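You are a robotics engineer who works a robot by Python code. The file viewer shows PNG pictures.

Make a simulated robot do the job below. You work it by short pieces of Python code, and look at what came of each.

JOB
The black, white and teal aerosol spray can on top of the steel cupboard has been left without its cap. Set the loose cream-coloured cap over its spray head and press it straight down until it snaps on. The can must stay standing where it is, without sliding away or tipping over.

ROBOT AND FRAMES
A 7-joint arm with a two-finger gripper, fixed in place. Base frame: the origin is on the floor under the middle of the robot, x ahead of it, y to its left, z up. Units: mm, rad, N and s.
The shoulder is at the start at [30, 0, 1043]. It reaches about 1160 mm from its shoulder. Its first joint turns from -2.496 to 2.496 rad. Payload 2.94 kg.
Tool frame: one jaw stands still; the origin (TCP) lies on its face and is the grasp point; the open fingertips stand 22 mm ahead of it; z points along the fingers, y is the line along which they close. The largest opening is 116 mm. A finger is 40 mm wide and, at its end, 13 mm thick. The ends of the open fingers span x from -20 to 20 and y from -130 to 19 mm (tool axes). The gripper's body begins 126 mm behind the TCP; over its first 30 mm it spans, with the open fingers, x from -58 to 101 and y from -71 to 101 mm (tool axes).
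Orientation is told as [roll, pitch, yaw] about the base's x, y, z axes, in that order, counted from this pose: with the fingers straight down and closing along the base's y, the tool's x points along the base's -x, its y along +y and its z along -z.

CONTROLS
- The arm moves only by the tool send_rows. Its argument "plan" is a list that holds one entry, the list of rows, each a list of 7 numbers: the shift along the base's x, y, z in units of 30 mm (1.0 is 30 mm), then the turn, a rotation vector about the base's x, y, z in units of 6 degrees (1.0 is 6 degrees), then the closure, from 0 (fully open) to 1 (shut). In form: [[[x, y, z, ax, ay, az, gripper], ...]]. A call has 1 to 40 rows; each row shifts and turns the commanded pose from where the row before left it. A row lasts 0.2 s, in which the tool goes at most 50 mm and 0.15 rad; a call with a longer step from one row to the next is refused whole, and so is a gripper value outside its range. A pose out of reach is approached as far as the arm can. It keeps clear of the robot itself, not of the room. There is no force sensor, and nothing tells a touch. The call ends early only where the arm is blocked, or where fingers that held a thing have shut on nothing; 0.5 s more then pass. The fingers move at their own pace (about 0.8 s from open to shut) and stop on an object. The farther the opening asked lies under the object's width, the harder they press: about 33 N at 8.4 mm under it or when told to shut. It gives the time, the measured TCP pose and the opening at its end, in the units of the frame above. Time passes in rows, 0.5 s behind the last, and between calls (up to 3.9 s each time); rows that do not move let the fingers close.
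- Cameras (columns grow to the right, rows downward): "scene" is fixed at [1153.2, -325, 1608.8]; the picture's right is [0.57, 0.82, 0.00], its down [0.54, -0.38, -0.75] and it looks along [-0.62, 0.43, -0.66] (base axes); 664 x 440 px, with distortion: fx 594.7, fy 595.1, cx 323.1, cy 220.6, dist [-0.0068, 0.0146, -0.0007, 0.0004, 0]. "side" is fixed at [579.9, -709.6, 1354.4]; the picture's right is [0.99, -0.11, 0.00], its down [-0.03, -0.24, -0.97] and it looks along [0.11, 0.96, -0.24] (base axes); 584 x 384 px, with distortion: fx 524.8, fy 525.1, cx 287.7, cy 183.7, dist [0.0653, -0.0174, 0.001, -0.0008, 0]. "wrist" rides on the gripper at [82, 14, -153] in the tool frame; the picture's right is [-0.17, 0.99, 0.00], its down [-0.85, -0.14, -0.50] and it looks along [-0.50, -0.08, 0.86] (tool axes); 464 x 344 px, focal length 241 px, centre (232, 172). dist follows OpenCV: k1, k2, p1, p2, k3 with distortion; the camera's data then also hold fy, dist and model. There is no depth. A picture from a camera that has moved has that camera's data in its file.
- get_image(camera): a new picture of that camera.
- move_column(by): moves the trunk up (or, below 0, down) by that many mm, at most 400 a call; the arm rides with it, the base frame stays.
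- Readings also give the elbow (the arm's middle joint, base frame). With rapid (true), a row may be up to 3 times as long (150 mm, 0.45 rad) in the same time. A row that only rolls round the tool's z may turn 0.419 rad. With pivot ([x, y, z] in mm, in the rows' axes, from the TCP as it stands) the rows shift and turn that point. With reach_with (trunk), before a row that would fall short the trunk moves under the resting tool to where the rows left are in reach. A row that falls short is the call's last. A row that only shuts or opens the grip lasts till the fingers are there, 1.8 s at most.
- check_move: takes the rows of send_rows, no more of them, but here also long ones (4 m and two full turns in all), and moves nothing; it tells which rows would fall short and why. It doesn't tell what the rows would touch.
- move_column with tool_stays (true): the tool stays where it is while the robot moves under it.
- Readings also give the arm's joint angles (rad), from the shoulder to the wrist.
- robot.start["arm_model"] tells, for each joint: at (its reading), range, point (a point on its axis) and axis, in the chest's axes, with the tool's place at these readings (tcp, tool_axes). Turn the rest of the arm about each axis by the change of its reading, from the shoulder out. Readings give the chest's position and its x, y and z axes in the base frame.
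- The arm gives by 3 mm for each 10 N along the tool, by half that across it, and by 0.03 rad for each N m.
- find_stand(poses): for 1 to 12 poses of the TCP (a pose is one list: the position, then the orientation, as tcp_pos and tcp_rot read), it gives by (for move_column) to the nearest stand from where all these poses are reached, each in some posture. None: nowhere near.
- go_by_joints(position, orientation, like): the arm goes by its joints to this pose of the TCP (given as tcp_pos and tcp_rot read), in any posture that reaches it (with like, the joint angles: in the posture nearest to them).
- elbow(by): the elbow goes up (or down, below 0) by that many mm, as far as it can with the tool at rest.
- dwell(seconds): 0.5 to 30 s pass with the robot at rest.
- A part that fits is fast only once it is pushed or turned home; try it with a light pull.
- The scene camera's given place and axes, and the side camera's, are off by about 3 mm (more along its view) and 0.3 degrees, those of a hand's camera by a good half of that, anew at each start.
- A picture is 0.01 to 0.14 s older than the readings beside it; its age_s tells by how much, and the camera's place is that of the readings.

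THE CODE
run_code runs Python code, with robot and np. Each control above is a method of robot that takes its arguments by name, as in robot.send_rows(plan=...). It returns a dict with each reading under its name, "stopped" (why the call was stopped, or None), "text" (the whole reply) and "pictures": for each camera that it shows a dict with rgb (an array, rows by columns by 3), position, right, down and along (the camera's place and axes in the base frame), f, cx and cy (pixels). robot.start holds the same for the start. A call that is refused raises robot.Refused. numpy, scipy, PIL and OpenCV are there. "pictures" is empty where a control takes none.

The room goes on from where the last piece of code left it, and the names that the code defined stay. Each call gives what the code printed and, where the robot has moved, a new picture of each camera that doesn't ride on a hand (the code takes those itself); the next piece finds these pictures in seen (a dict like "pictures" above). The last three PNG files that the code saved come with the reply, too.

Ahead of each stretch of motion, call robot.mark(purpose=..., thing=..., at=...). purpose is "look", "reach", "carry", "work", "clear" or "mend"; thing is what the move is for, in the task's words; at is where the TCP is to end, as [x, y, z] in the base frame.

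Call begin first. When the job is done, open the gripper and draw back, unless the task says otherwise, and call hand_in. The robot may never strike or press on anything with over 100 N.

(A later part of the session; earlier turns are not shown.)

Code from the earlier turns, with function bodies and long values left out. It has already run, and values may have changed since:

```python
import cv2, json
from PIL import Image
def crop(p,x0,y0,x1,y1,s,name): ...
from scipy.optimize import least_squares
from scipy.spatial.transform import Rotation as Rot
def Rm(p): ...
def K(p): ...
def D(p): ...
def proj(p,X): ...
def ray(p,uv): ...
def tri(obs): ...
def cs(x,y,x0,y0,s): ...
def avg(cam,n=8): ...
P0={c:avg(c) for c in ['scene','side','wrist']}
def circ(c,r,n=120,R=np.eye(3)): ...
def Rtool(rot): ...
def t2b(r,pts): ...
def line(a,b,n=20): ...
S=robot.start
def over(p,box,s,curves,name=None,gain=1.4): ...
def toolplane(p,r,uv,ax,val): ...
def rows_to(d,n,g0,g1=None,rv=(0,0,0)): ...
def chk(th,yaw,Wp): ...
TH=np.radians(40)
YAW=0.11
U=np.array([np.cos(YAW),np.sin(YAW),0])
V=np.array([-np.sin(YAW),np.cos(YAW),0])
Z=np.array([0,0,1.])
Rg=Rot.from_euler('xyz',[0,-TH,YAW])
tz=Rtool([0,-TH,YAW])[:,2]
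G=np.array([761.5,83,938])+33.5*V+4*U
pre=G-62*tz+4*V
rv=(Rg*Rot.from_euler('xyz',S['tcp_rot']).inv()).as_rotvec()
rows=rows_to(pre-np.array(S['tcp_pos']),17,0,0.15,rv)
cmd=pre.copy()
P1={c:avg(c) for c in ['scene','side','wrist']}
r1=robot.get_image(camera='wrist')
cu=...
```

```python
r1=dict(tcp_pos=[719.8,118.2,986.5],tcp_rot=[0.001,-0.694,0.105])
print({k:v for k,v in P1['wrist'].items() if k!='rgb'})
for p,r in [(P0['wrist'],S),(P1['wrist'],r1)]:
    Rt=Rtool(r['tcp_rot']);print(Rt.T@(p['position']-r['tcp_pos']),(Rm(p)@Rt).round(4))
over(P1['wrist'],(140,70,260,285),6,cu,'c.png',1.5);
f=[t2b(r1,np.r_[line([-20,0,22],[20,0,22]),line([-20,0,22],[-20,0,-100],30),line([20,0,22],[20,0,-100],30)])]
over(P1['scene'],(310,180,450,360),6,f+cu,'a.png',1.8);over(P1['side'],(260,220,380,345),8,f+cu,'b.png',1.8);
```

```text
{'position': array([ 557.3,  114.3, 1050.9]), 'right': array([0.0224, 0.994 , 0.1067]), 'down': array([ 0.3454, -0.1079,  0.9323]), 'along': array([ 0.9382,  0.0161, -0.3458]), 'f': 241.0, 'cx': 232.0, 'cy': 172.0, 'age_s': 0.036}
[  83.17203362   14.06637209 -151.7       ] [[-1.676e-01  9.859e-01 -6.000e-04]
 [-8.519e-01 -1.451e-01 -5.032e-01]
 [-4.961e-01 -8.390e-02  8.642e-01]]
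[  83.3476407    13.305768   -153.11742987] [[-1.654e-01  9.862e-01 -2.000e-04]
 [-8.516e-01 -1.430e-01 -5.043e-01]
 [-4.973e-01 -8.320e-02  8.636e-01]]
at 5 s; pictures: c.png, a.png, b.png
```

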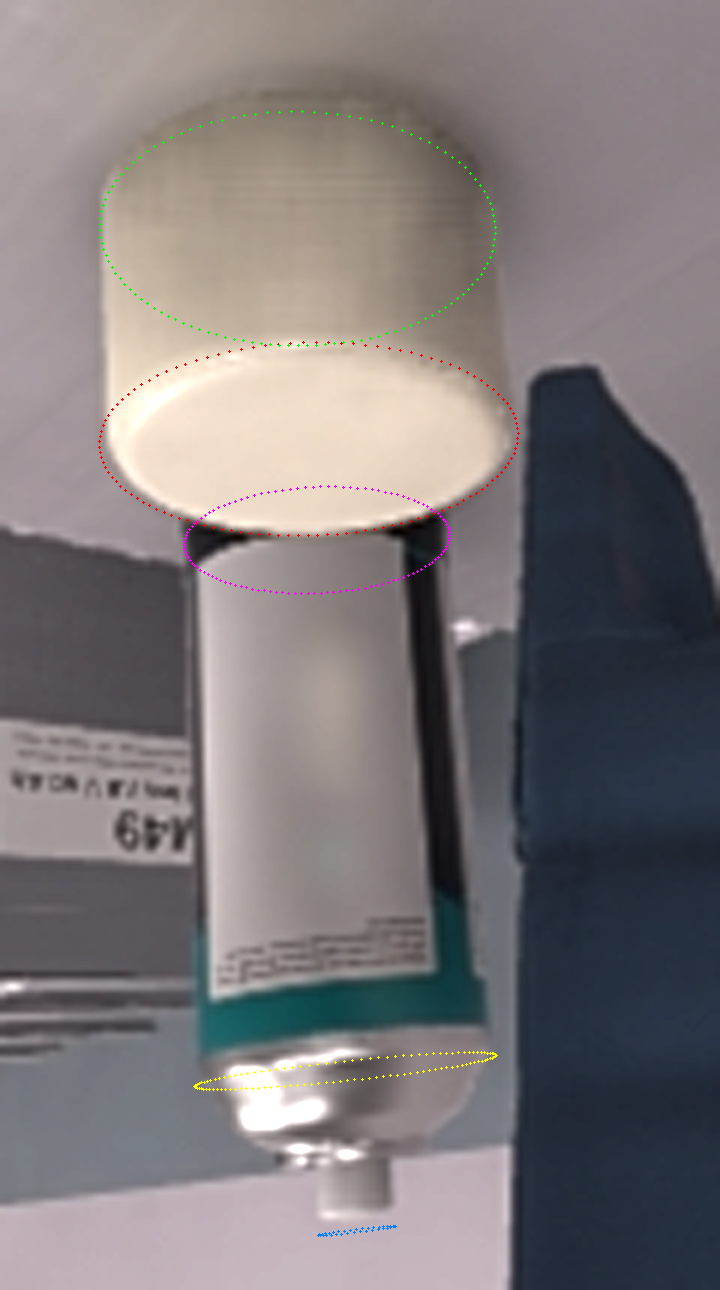

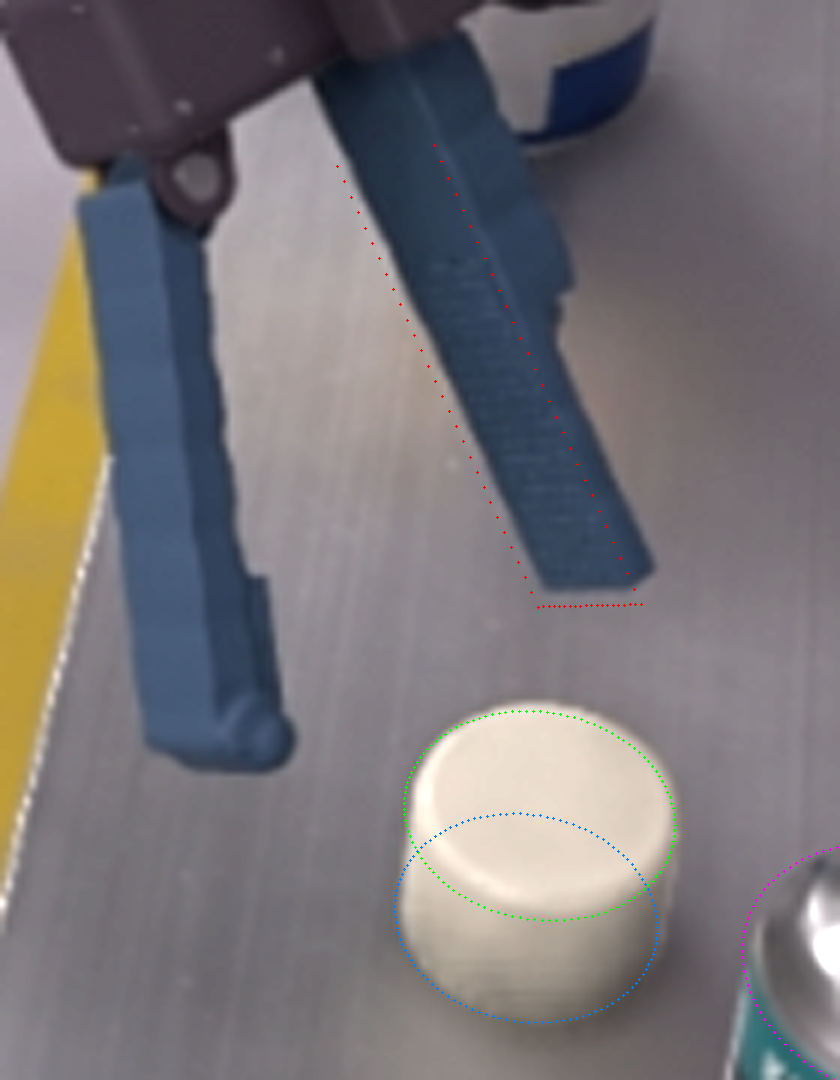

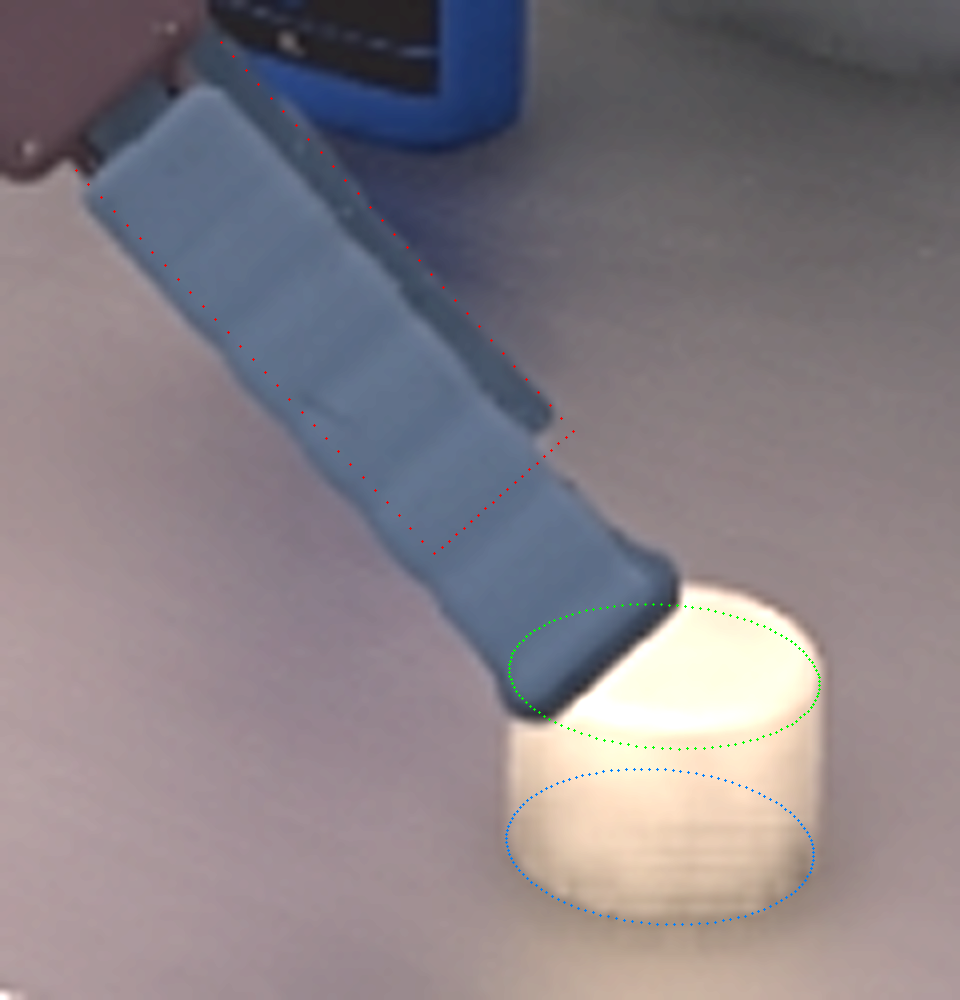

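```python
from scipy.spatial import ConvexHull
from scipy.ndimage import map_coordinates
def adj(p,e):
    q=dict(p);M=Rm(p);q['position']=p['position']+M.T@e[:3]
    M2=Rot.from_rotvec(np.radians(e[3:6])).as_matrix()@M
    q['right'],q['down'],q['along']=M2;return q
TT=np.linspace(0,2*np.pi,72,endpoint=False)
def rev(c,prof,R=np.eye(3)):
    return np.array(c)+np.vstack([np.c_[r*np.cos(TT),r*np.sin(TT),z+0*TT] for r,z in prof])@R.T
def capprof(rb,rt,H,c): return [(rb,0)]+[(rt-c+c*np.cos(a),H-c+c*np.sin(a)) for a in np.linspace(0,np.pi/2,5)]
def hull(p,X):
    uv=proj(p,X);return uv[ConvexHull(uv).vertices]
def sdist(h,pts):
    e=np.roll(h,-1,0)-h;n=np.c_[e[:,1],-e[:,0]];n/=np.linalg.norm(n,axis=1)[:,None]
    return (pts@n.T-(n*h).sum(1)).max(1)
def samp(h,step=1.5):
    hh=np.r_[h,h[:1]];L=np.r_[0,np.cumsum(np.linalg.norm(np.diff(hh,axis=0),axis=1))]
    s=np.arange(0,L[-1],step);pt=np.c_[np.interp(s,L,hh[:,0]),np.interp(s,L,hh[:,1])]
    e=np.roll(pt,-1,0)-np.roll(pt,1,0);n=np.c_[e[:,1],-e[:,0]];return pt,n/np.linalg.norm(n,axis=1)[:,None]
def edges(img,pt,n,rng=3,sign=None):
    s=np.arange(-rng-.5,rng+.51,.1);out=[];st=[]
    if img.ndim==2: img=img[...,None]
    t=np.c_[-n[:,1],n[:,0]]
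    pr=0
    for k in (-.7,0,.7):
        Q=pt[:,None]+n[:,None]*s[None,:,None]+k*t[:,None]
        pr=pr+np.stack([map_coordinates(img[...,c].astype(float),[Q[...,1],Q[...,0]],order=3,mode='nearest') for c in range(img.shape[2])],-1)/3
    g=pr[:,10:]-pr[:,:-10];sm=s[5:-5]
    g=np.linalg.norm(g,axis=2) if sign is None else sign*g.sum(2)
    i=g.argmax(1);ok=(i>0)&(i<len(sm)-1)
    return pt+n*sm[i][:,None],g.max(1)*ok
def show(p,box,s,sets,name,gain=1.4):
    im=over(p,box,s,[],None,gain);cols=[(255,0,0),(0,255,0),(0,128,255),(255,255,0),(255,0,255),(0,255,255)]
    for i,uv in enumerate(sets):
        for u in (uv-box[:2]+.5)*s-.5: cv2.circle(im,(int(round(u[0])),int(round(u[1]))),1,cols[i%6],-1)
    if name: Image.fromarray(im).save(name)
    return im
views={'scene':P0['scene'],'side':P0['side'],'w0':P0['wrist'],'w1':P1['wrist']}
init={'scene':[762.8,84.2,905.5],'side':[762.8,84.2,906],'w0':[760,82,902],'w1':[761,83,902.5]}
boxes={'scene':(365,288,435,358),'side':(308,280,378,350),'w0':(305,160,375,230),'w1':(145,75,238,168)}
E={};ims=[]
for k,p in views.items():
    h=hull(p,rev(init[k],capprof(32.8,31.7,43,3)));pt,n=samp(h)
    q,g=edges(p['rgb'],pt,n,2.5,-1);E[k]=(q[g>12],g[g>12])
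    ims.append(cv2.resize(show(p,boxes[k],7,[E[k][0],pt],None),(490,490)))
Image.fromarray(np.vstack([np.hstack(ims[:2]),np.hstack(ims[2:])])).save('a.png')
over(P1['wrist'],(160,215,235,285),12,[],'b.png',1.5);over(P0['side'],(390,225,455,285),14,[],'c.png',1.5);
```

```text
at 5 s; pictures: a.png, b.png, c.png
```

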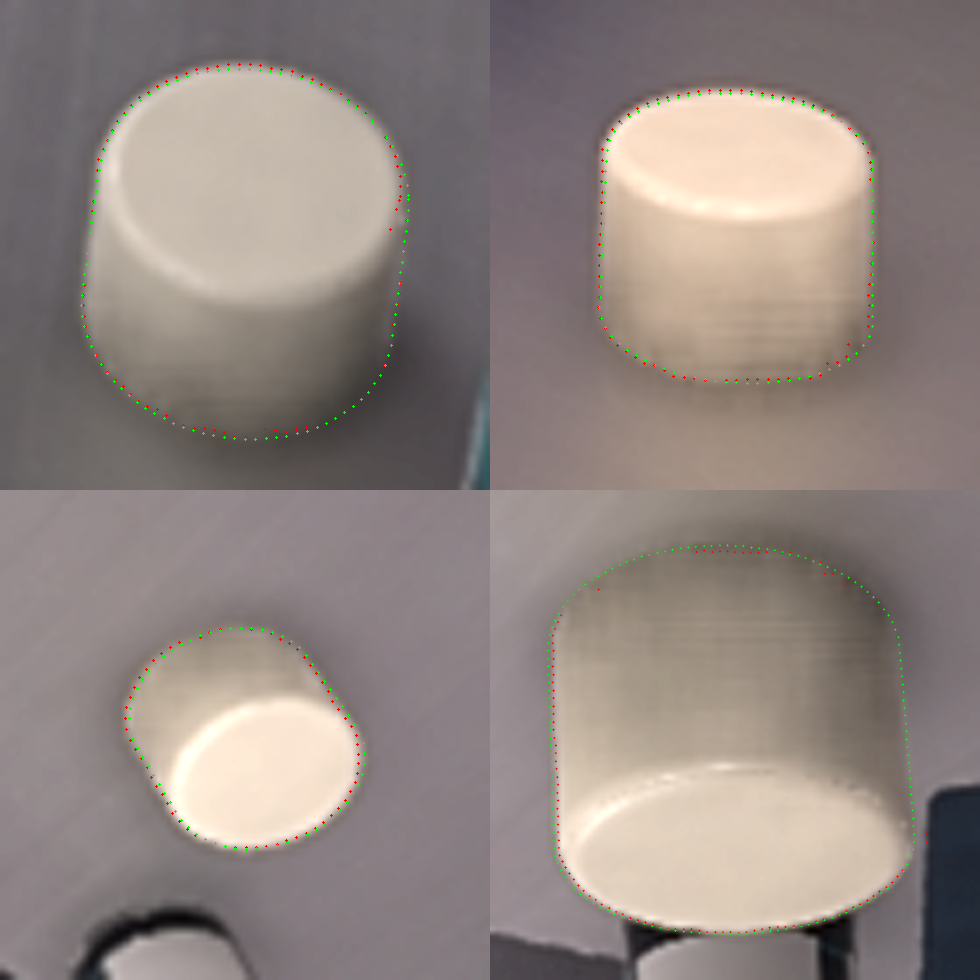

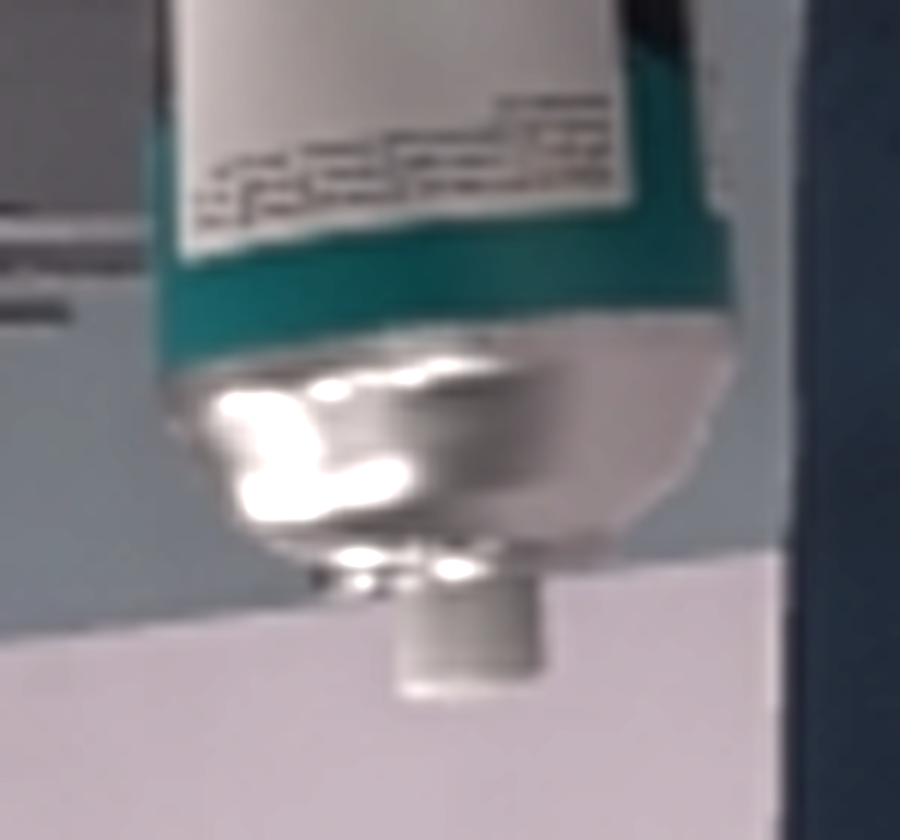

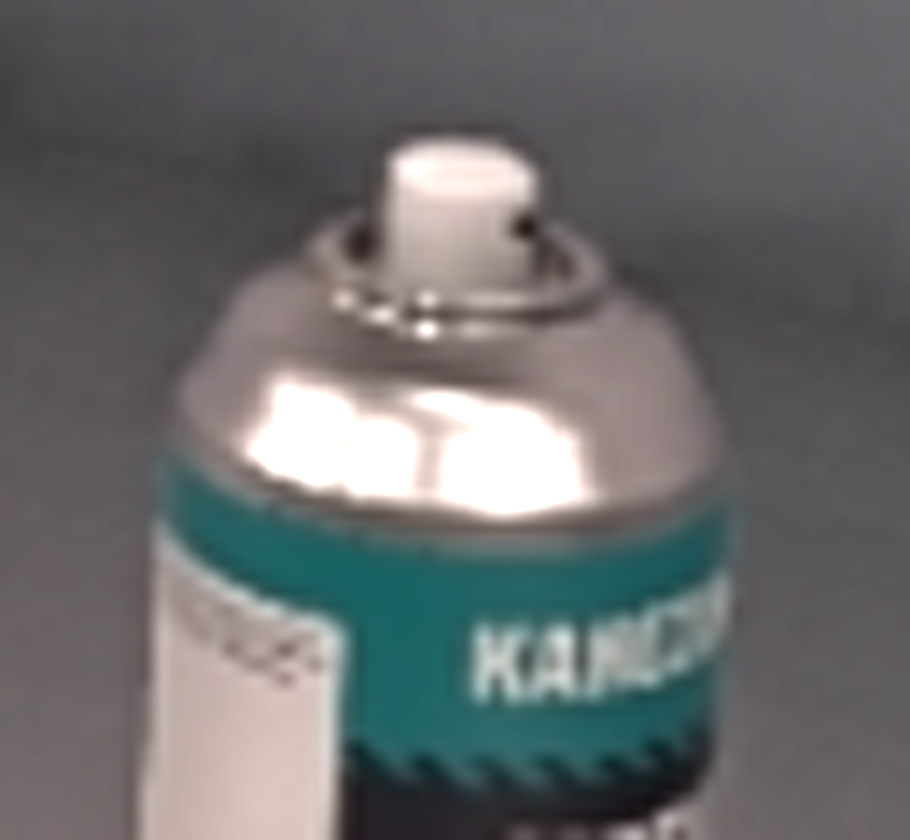

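```python
def yel(p): a=p['rgb'].astype(float);return a[...,1]-a[...,2]
def teal(p): a=p['rgb'].astype(float);return (a[...,1]+a[...,2])/2-a[...,0]
EC={};ET={};EN={};ims=[];ims2=[]
initc={'scene':[886,64.9,1030],'side':[886.3,64.9,1030],'w0':[883,63,1024.5],'w1':[885,63.5,1023.5]}
bx2={'scene':(425,310,495,380),'side':(388,225,458,295),'w0':(310,225,380,295),'w1':(163,215,233,285)}
for k,p in views.items():
    h=hull(p,rev(init[k],capprof(32.8,31.7,43,3)));pt,n=samp(h)
    q,g=edges(yel(p),pt,n,2.5,-1);EC[k]=q[g>2.0]
    ims.append(cv2.resize(show(p,boxes[k],7,[EC[k]],None),(490,490)))
    c=np.array(initc[k]);d=p['position']-c;a0=np.arctan2(d[1],d[0])
    a=a0+np.linspace(-1.25,1.25,30);X=c+32.4*np.c_[np.cos(a),np.sin(a),0*a]
    pt=proj(p,X);n=proj(p,X+Z)-pt;n/=np.linalg.norm(n,axis=1)[:,None]
    q,g=edges(teal(p),pt,n,3,-1);top=q[g>5]
    h=hull(p,rev(c,[(32.4,-60),(32.4,40)]))
    a=a0+np.array([-1,1])*np.arccos(32.4/np.hypot(*d[:2]));sd=[]
    for aa in a:
        rr=np.array([np.cos(aa),np.sin(aa),0]);X=c+32.4*rr+np.linspace(-10,-3,5)[:,None]*Z
        pt=proj(p,X);n=proj(p,X+rr)-pt;n/=np.linalg.norm(n,axis=1)[:,None]
        q,g=edges(teal(p),pt,n,3,-1);sd.append(q[g>5])
    ET[k]=(top,np.vstack(sd))
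    ims2.append(show(p,bx2[k],7,list(ET[k]),None))
Image.fromarray(np.vstack([np.hstack(ims[:2]),np.hstack(ims[2:])])).save('a.png')
Image.fromarray(np.vstack([np.hstack(ims2[:2]),np.hstack(ims2[2:])])).save('b.png')
def arcdist(p,c,r,pts,R=np.eye(3),span=1.5):
    d=R.T@(p['position']-c);a=np.arctan2(d[1],d[0])+np.linspace(-span,span,90)
    uv=proj(p,c+r*np.c_[np.cos(a),np.sin(a),0*a]@R.T);e=np.diff(uv,axis=0);m=(uv[1:]+uv[:-1])/2
    n=np.c_[e[:,1],-e[:,0]];n/=np.linalg.norm(n,axis=1)[:,None]
    i=np.linalg.norm(pts[:,None]-m[None],axis=2).argmin(1);return ((pts-m[i])*n[i]).sum(1)
noz={'scene':cs(745,307,360,280,7),'side':cs(463,170,390,225,14),'w0':cs(410,906,300,165,8),'w1':cs(472,690,160,215,12)}
def resid(x,verbose=False):
    cap=x[0:3];rb,rt,H,c=x[3:7];can=x[7:10];rc,zn=x[10:12]
    e={'scene':x[12:18],'side':x[18:24],'w0':x[24:30]+x[30:36],'w1':x[24:30]+x[36:42]}
    out=[]
    for k,p in views.items():
        q=adj(p,e[k]);h=hull(q,rev(cap,capprof(rb,rt,H,c)))
        o=[sdist(h,EC[k])/.8,sdist(h,E[k][0])/.8,arcdist(q,can,rc,ET[k][0])/.8,sdist(hull(q,rev(can,[(rc,-60),(rc,40)])),ET[k][1])/.8,(proj(q,[can[0],can[1],zn])[0]-noz[k])/.5]
        if verbose: print(k,[np.round(np.std(i),2) for i in o],o[-1]*.5)
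        out+=o
    out.append((proj(adj(views['scene'],e['scene']),t2b(r1,[0,0,x[42]]))[0]-cs(590,588,310,180,6))/1.0)
    out.append((proj(adj(views['side'],e['side']),t2b(S,[-18,0,x[42]]))[0]-cs(537,850,30,0,5))/1.5)
    out.append([(x[42]-21)/1.])
    s1=np.array([3,3,4,.3,.3,.3]);s2=np.array([1.6,1.6,2,.17,.17,.17]);s3=np.array([.7,.7,.7,.08,.08,.08])
    out+=[x[12:18]/s1,x[18:24]/s1,x[24:30]/s2,x[30:36]/s3,x[36:42]/s3]
    return np.concatenate(out)
x0=np.r_[761.5,83,904,32.8,31.7,43,3,885,64,1027,32.4,1061,np.zeros(30),21]
sol=least_squares(resid,x0,loss='soft_l1',diff_step=None);X1=sol.x;resid(X1,True)
np.set_printoptions(suppress=True,precision=2,linewidth=150);print(X1[:12]);print(X1[12:42].reshape(-1,6),X1[42])
print(np.sqrt(np.diag(np.linalg.inv(sol.jac.T@sol.jac)))[:12])
```

```text
numpy/_core/_methods.py:222: RuntimeWarning: Degrees of freedom <= 0 for slice
  ret = _var(a, axis=axis, dtype=dtype, out=out, ddof=ddof,
numpy/_core/_methods.py:180: RuntimeWarning: invalid value encountered in divide
  arrmean = um.true_divide(arrmean, div, out=arrmean,
numpy/_core/_methods.py:214: RuntimeWarning: invalid value encountered in scalar divide
  ret = ret.dtype.type(ret / rcount)
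scene [np.float64(0.6), np.float64(0.48), np.float64(0.26), np.float64(nan), np.float64(0.06)] [0.29361346 0.23598918]
side [np.float64(0.44), np.float64(0.33), np.float64(0.29), np.float64(0.48), np.float64(0.51)] [ 0.07978005 -0.42949311]
w0 [np.float64(0.36), np.float64(0.18), np.float64(0.31), np.float64(0.04), np.float64(0.33)] [-0.01724613  0.3088691 ]
w1 [np.float64(0.61), np.float64(0.61), np.float64(0.25), np.float64(0.5), np.float64(0.15)] [-0.13669017 -0.28323565]
[ 763.03   83.36  901.55   32.76   31.83   43.99    3.55  887.52   63.86 1025.75   31.56 1060.8 ]
[[-0.7   0.22 -0.71  0.2  -0.   -0.04]
 [ 0.08  1.28 -1.22  0.15 -0.08 -0.19]
 [ 0.47  0.65 -2.2   0.11 -0.08 -0.03]
 [ 0.1   0.16  0.06  0.02 -0.01 -0.01]
 [-0.02 -0.04 -0.26 -0.   -0.01 -0.  ]] 21.07867347916632
[1.33 1.34 1.64 0.17 0.17 0.52 0.96 1.3  1.36 1.53 0.29 1.56]
at 5 s; pictures: a.png, b.png
```

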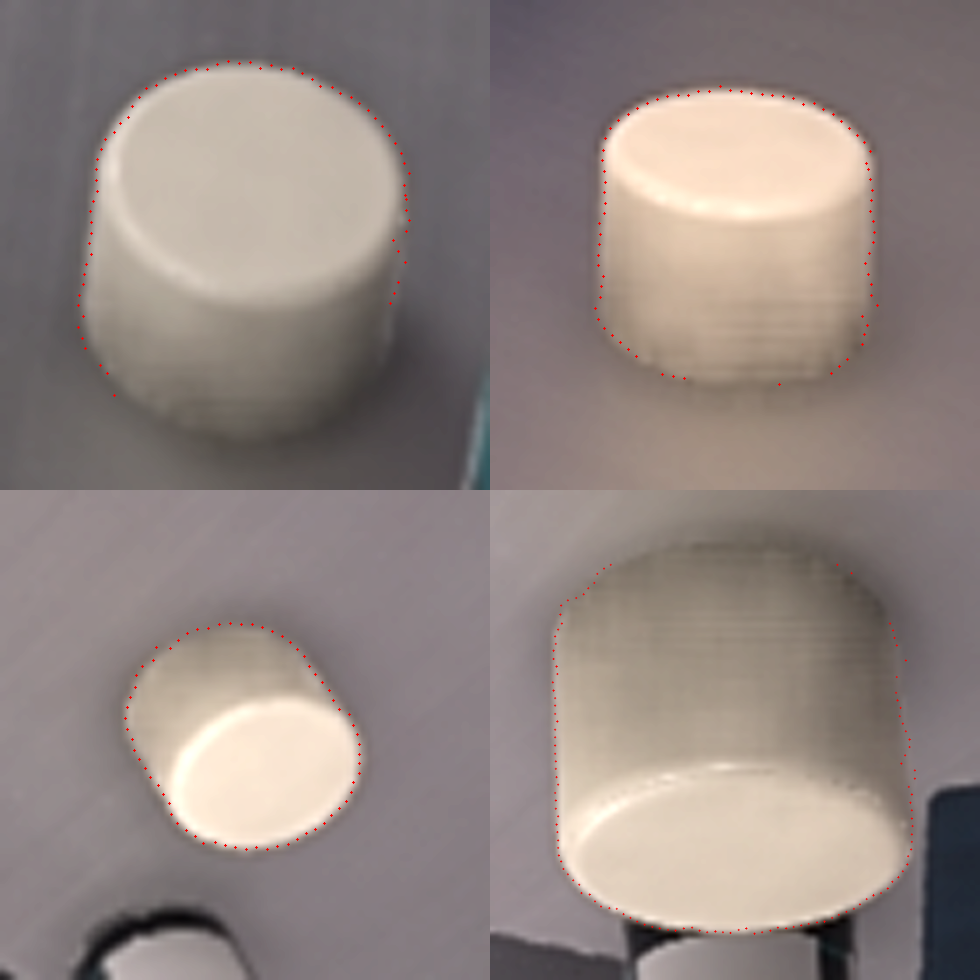

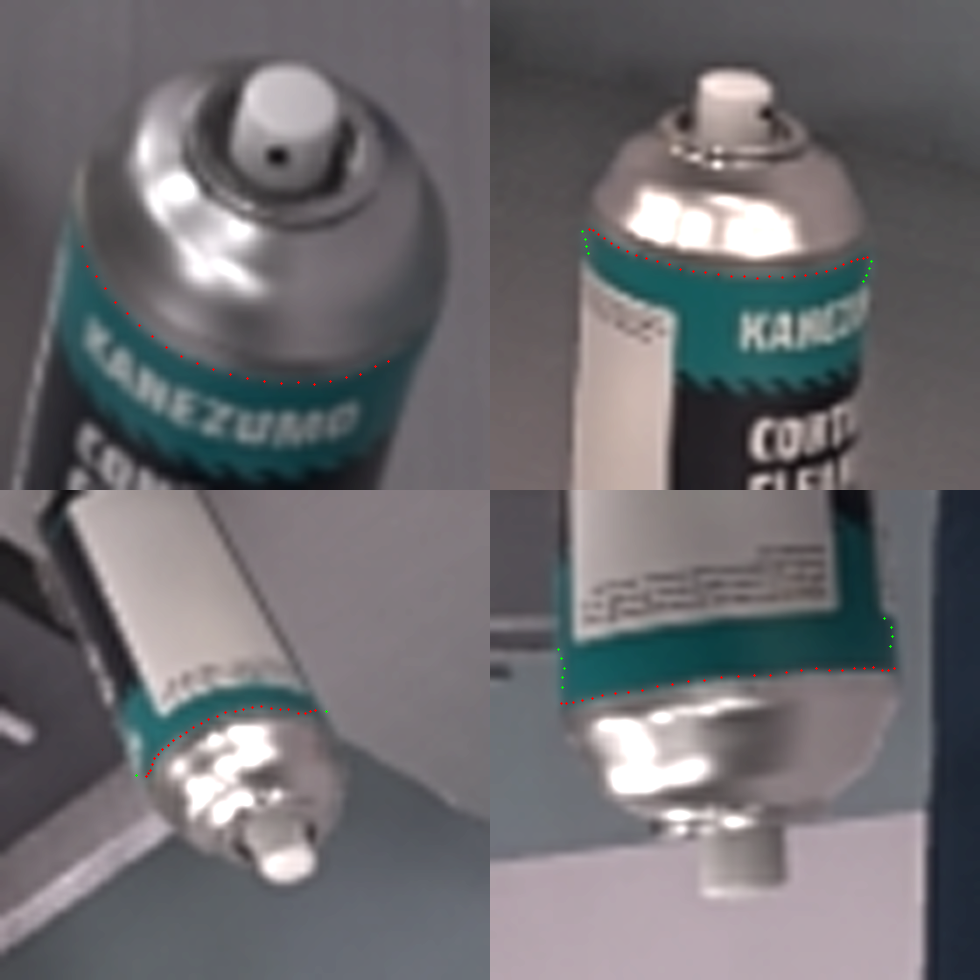

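```python
CAP=X1[0:3].copy();CAN=X1[7:10].copy()
G=CAP+33.0*V+4*U+34*Z
now=np.array([719.8,117.5,986.0])
d=G-now;rv=np.radians(1.3)*U
rows=rows_to(d,7,0.15,0.31,rv)
robot.mark(purpose='reach',thing='cream-coloured cap',at=[float(x) for x in G])
r2=robot.send_rows(plan=[rows]);print(G,r2['text']);cmd=cmd+d;print(cmd)
P2={c:avg(c) for c in ['scene','side','wrist']}
ECAM={'scene':X1[12:18],'side':X1[18:24],'wrist':X1[24:30]}
def A(P,c): return adj(P[c],ECAM[c])
def camtcp(p,r):
    Rt=Rtool(r['tcp_rot']);return p['position']-Rt@np.array([82.4,13.9,-152.7])
print(camtcp(P2['wrist'],r2))
cu=[circ(CAP+40.5*Z,31.8),circ(CAP,32.7)]
over(A(P2,'wrist'),(60,70,300,300),4,cu,'c.png',1.5);
f=[t2b(r2,np.r_[line([-19,0,21],[19,0,21]),line([-19,0,21],[-19,0,-100],30),line([19,0,21],[19,0,-100],30)])]
over(A(P2,'scene'),(330,240,460,370),7,cu+f,'a.png',1.6);over(A(P2,'side'),(290,250,390,350),9,cu+f,'b.png',1.6);
```

```text
[763.38 116.6  935.55] time: 6.6
tcp_pos: [763.7, 115.8, 935.2]
tcp_rot: [0.029, -0.695, 0.094]
width: 80.9
joint angles: [-0.119, 0.3, -0.052, 0.401, -0.131, -0.021, 0.253]
elbow: [434.6, 71.1, 1350.2]
joints allow a turn about the tool's z of: [5.411, -5.585]
trunk travel left (down, up): [-222.0, 268.0]
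chest position: [3.2, 0.5, 1127.3]
chest axes: [[1.0, 0.0, -0.0022], [0.0, 1.0, -0.0004], [0.0022, 0.0004, 1.0]]
[765.33 115.44 935.04]
[762.67 116.21 935.73]
at 7 s; pictures: scene, side, c.png, a.png, b.png
```

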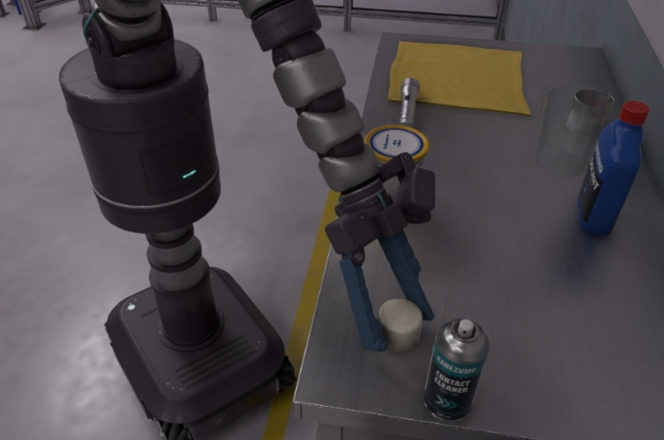

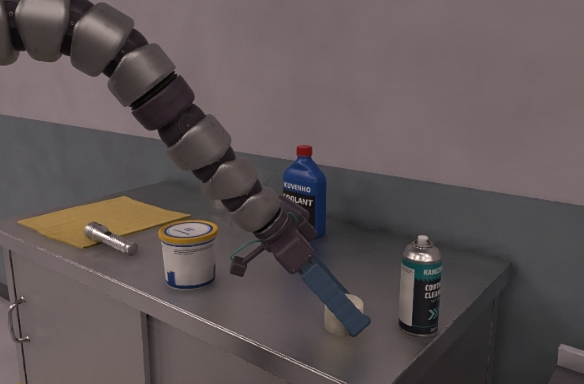

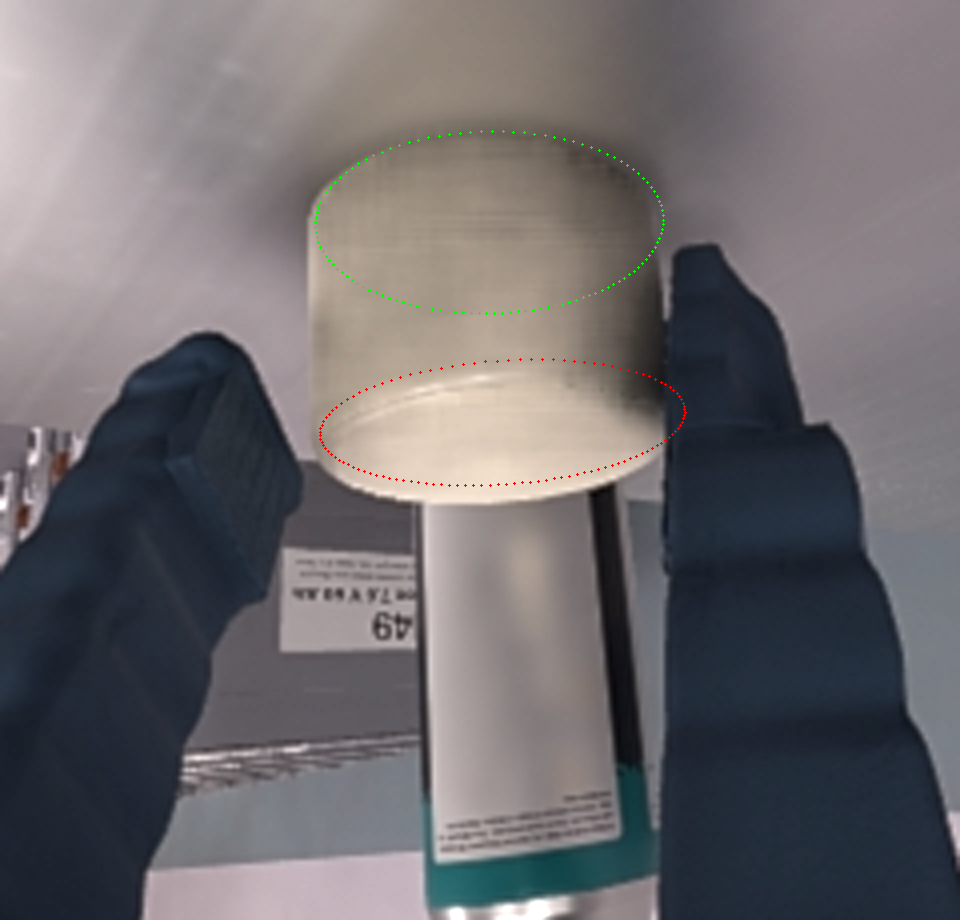

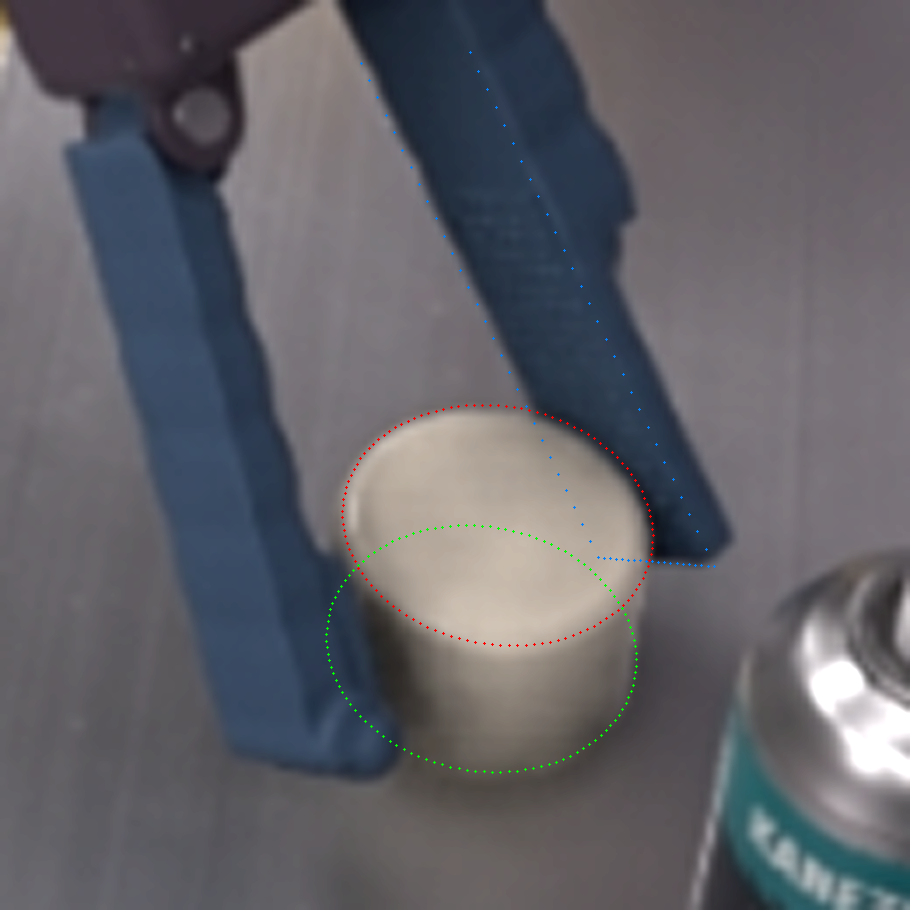

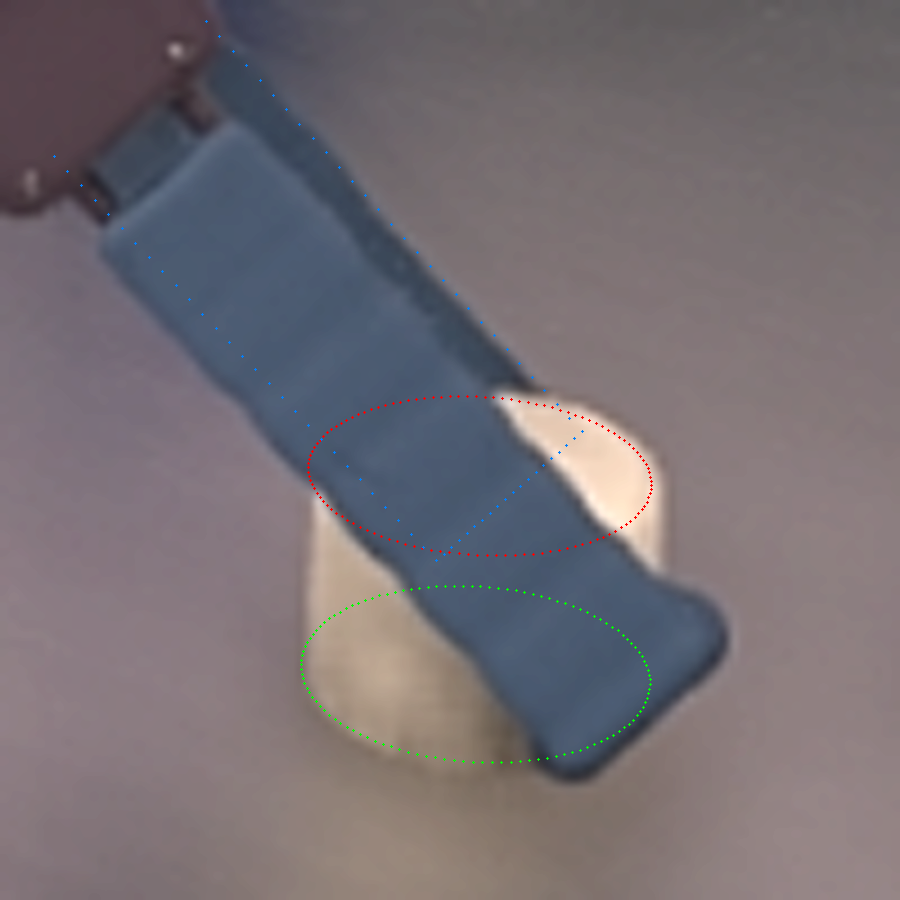

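```python
r3=robot.send_rows(plan=[[[0,0,0,0,0,0,0.45],[0,0,0,0,0,0,1.0]]]);print(r3['text'])
P3={c:avg(c) for c in ['scene','side','wrist']}
print(camtcp(P3['wrist'],r3))
over(A(P3,'wrist'),(60,70,300,300),4,cu,'c.png',1.5);
over(A(P3,'scene'),(330,240,460,370),7,cu,'a.png',1.6);over(A(P3,'side'),(290,250,390,350),9,cu,'b.png',1.6);
```

```text
time: 7.7
tcp_pos: [764.4, 116.2, 937.4]
tcp_rot: [0.034, -0.698, 0.09]
width: 64.5
joint angles: [-0.124, 0.3, -0.044, 0.401, -0.136, -0.023, 0.25]
elbow: [433.4, 71.8, 1349.0]
joints allow a turn about the tool's z of: [5.411, -5.585]
trunk travel left (down, up): [-222.0, 268.0]
chest position: [3.1, 0.5, 1127.3]
chest axes: [[1.0, 0.0, -0.0022], [0.0, 1.0, -0.0003], [0.0022, 0.0003, 1.0]]
[763.64 115.85 937.28]
at 8 s; pictures: scene, side, c.png, a.png, b.png
```

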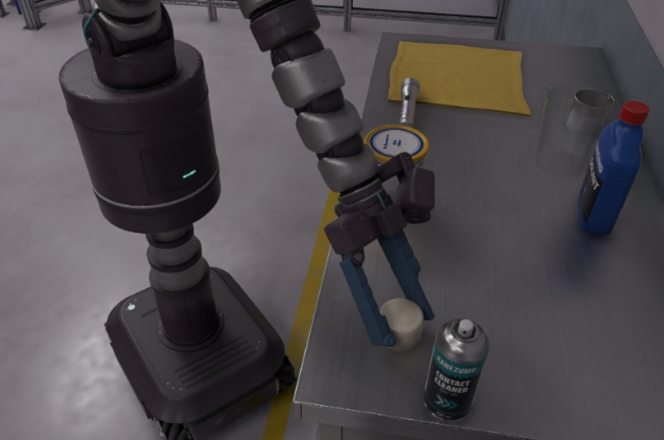

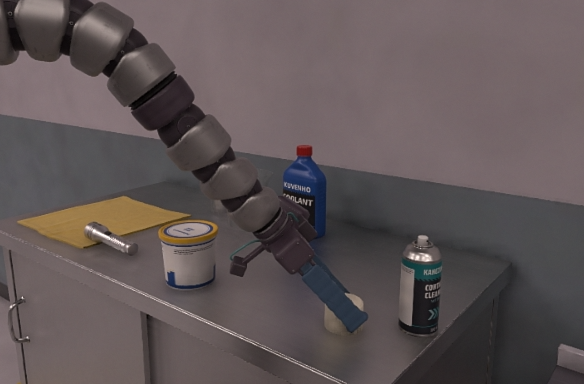

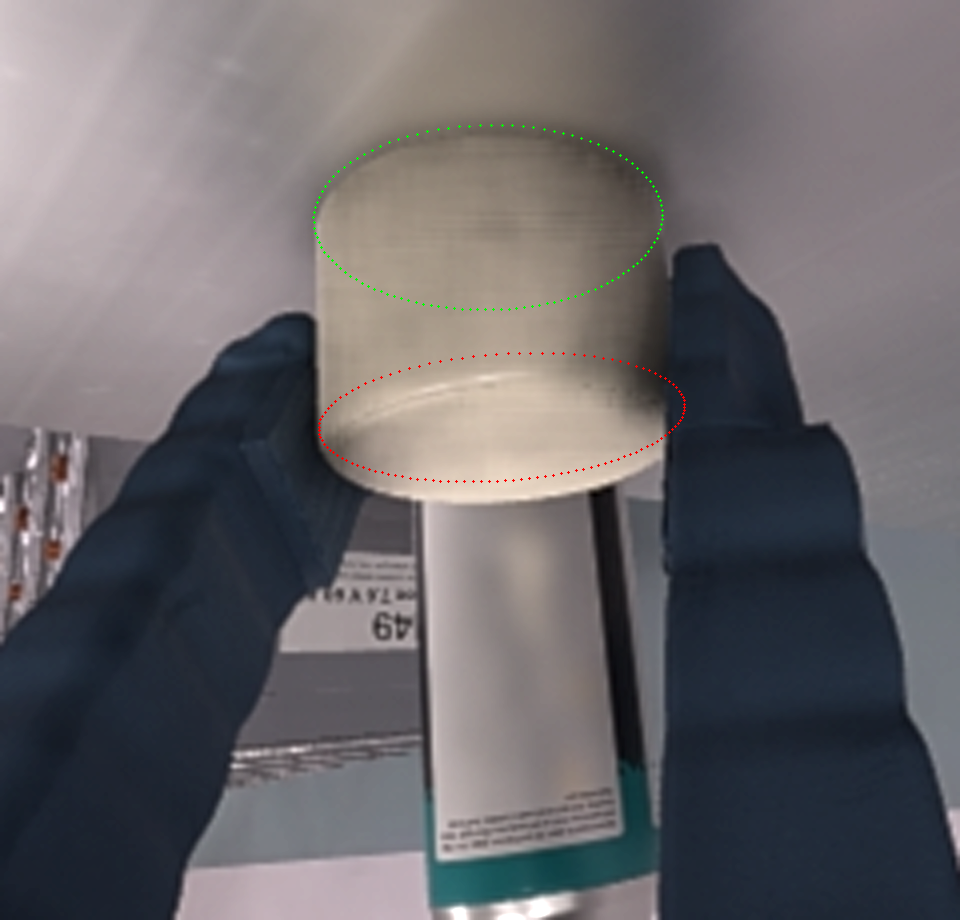

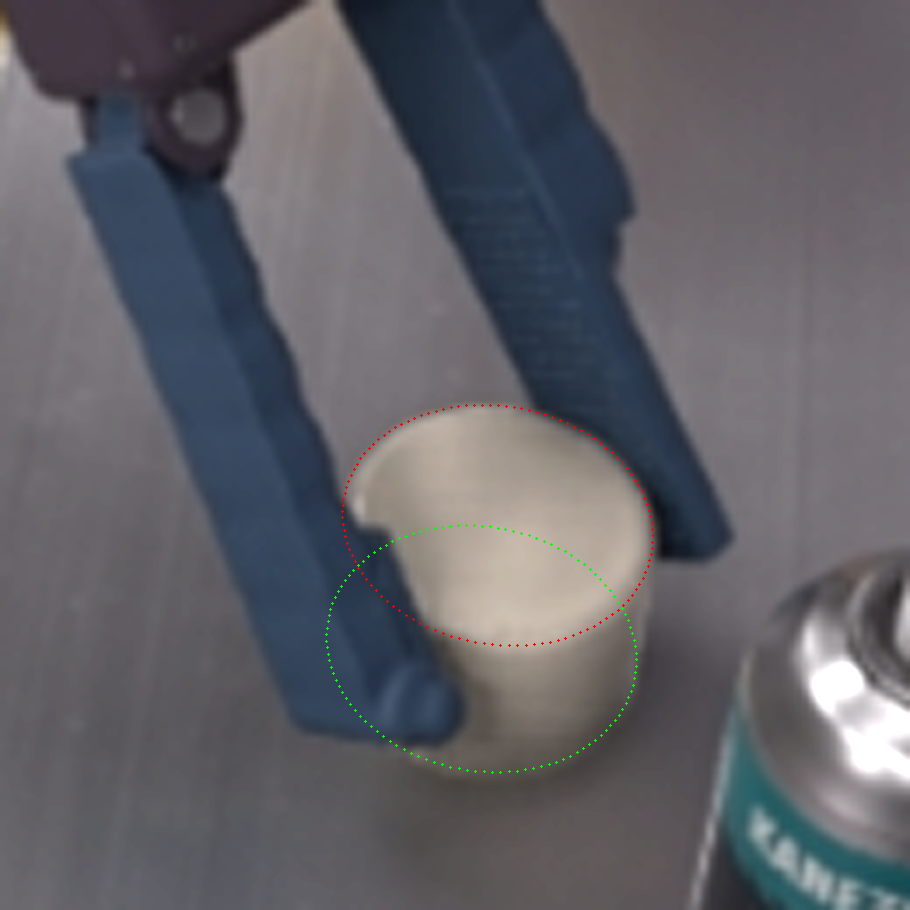

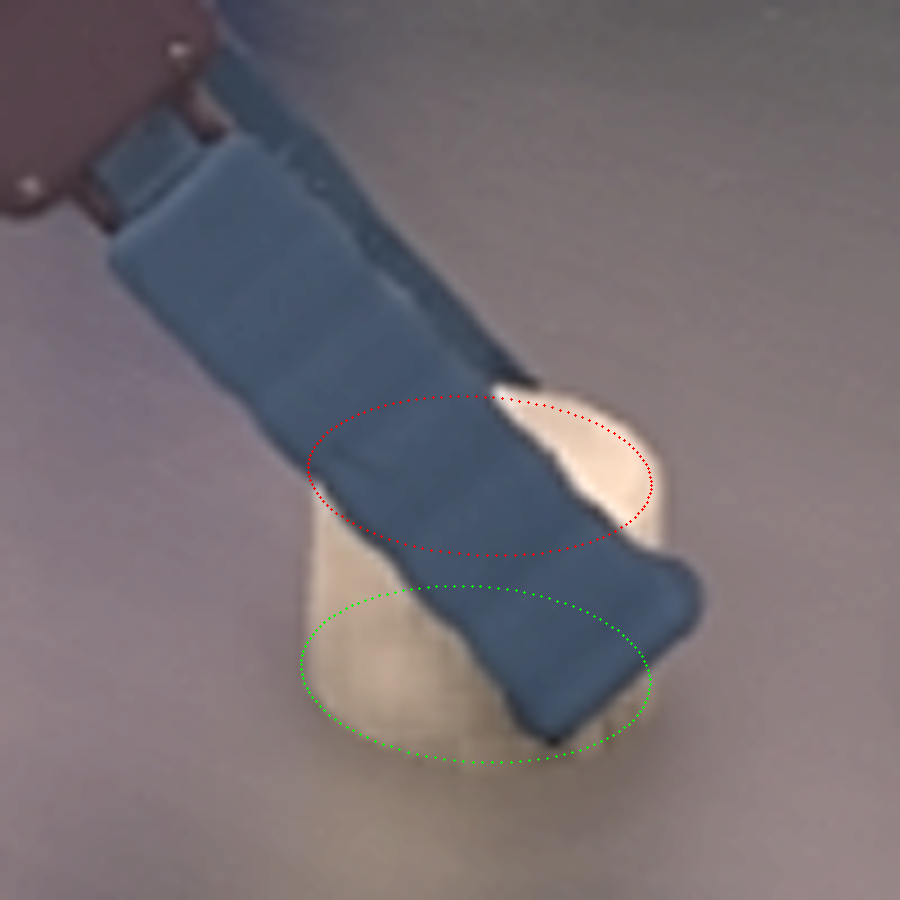

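```python
def bez_rows(Pts,n,g,rv=(0,0,0)):
    Pts=np.array(Pts,float);t=np.linspace(0,1,400)[:,None]
    B=(1-t)**3*Pts[0]+3*(1-t)**2*t*Pts[1]+3*(1-t)*t*t*Pts[2]+t**3*Pts[3]
    L=np.r_[0,np.cumsum(np.linalg.norm(np.diff(B,axis=0),axis=1))];s=0.5-0.5*np.cos(np.pi*np.linspace(0,1,n+1))
    Q=np.c_[[np.interp(s*L[-1],L,B[:,i]) for i in range(3)]].T
    return [list(d/30)+list(np.degrees(np.array(rv,float))*ds/6)+[g] for d,ds in zip(np.diff(Q,axis=0),np.diff(s))],Q
capnow=np.array([765.3,83.0,901.8])
d=np.array([CAN[0],CAN[1],1073.5])-capnow
hd=np.r_[d[:2],0]
rows,Q=bez_rows([[0,0,0],130*Z,0.12*hd+205*Z,d],16,1.0,-np.radians(1.4)*U)
print(Q);print(robot.check_move(plan=[rows])['text'])
tc=np.array([763.8,116,936.3])
robot.mark(purpose='carry',thing='cream-coloured cap',at=[float(x) for x in tc+d-45*Z])
r4=robot.send_rows(plan=[rows]);print(tc+d,r4['text']);cmd=cmd+d;print(cmd)
P4={c:avg(c) for c in ['scene','side','wrist']}
print(camtcp(P4['wrist'],r4))
cb=np.array([CAN[0],CAN[1],1073.5])
cu=[circ(cb+40.5*Z,31.8),circ(cb,32.7),circ(CAN,31.6),circ([CAN[0],CAN[1],1060.8],8,40)]
over(A(P4,'wrist'),(60,20,300,250),4,cu,'c.png',1.5);
over(A(P4,'scene'),(410,250,540,390),7,cu,'a.png',1.6);over(A(P4,'side'),(370,180,470,290),9,cu,'b.png',1.6);
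```

```text
[[  0.     0.     0.  ]
 [  0.    -0.     2.55]
 [  0.03  -0.    10.11]
 [  0.17  -0.03  22.39]
 [  0.57  -0.09  38.91]
 [  1.51  -0.24  59.01]
 [  3.45  -0.54  81.9 ]
 [  7.14  -1.12 106.53]
 [ 13.83  -2.17 131.52]
 [ 25.45  -3.99 154.52]
 [ 43.42  -6.8  171.29]
 [ 64.77 -10.14 178.66]
 [ 84.61 -13.25 179.33]
 [100.78 -15.78 177.16]
 [112.61 -17.64 174.45]
 [119.81 -18.76 172.43]
 [122.22 -19.14 171.7 ]]
every row is in reach
[ 886.02   96.86 1108.  ] time: 11.4
tcp_pos: [883.2, 99.9, 1109.5]
tcp_rot: [0.003, -0.694, 0.11]
width: 64.5
joint angles: [-0.3, 0.347, 0.127, 0.152, -0.108, 0.26, -0.03]
elbow: [466.5, 56.3, 1387.4]
joints allow a turn about the tool's z of: [3.142, -3.142]
trunk travel left (down, up): [-222.0, 268.0]
chest position: [3.4, 0.6, 1127.3]
chest axes: [[1.0, 0.0, -0.0024], [0.0, 1.0, -0.0004], [0.0024, 0.0004, 1.0]]
[ 887.55   96.3  1106.74]
[ 885.24   99.32 1108.89]
at 11 s; pictures: scene, side, c.png, a.png, b.png
```

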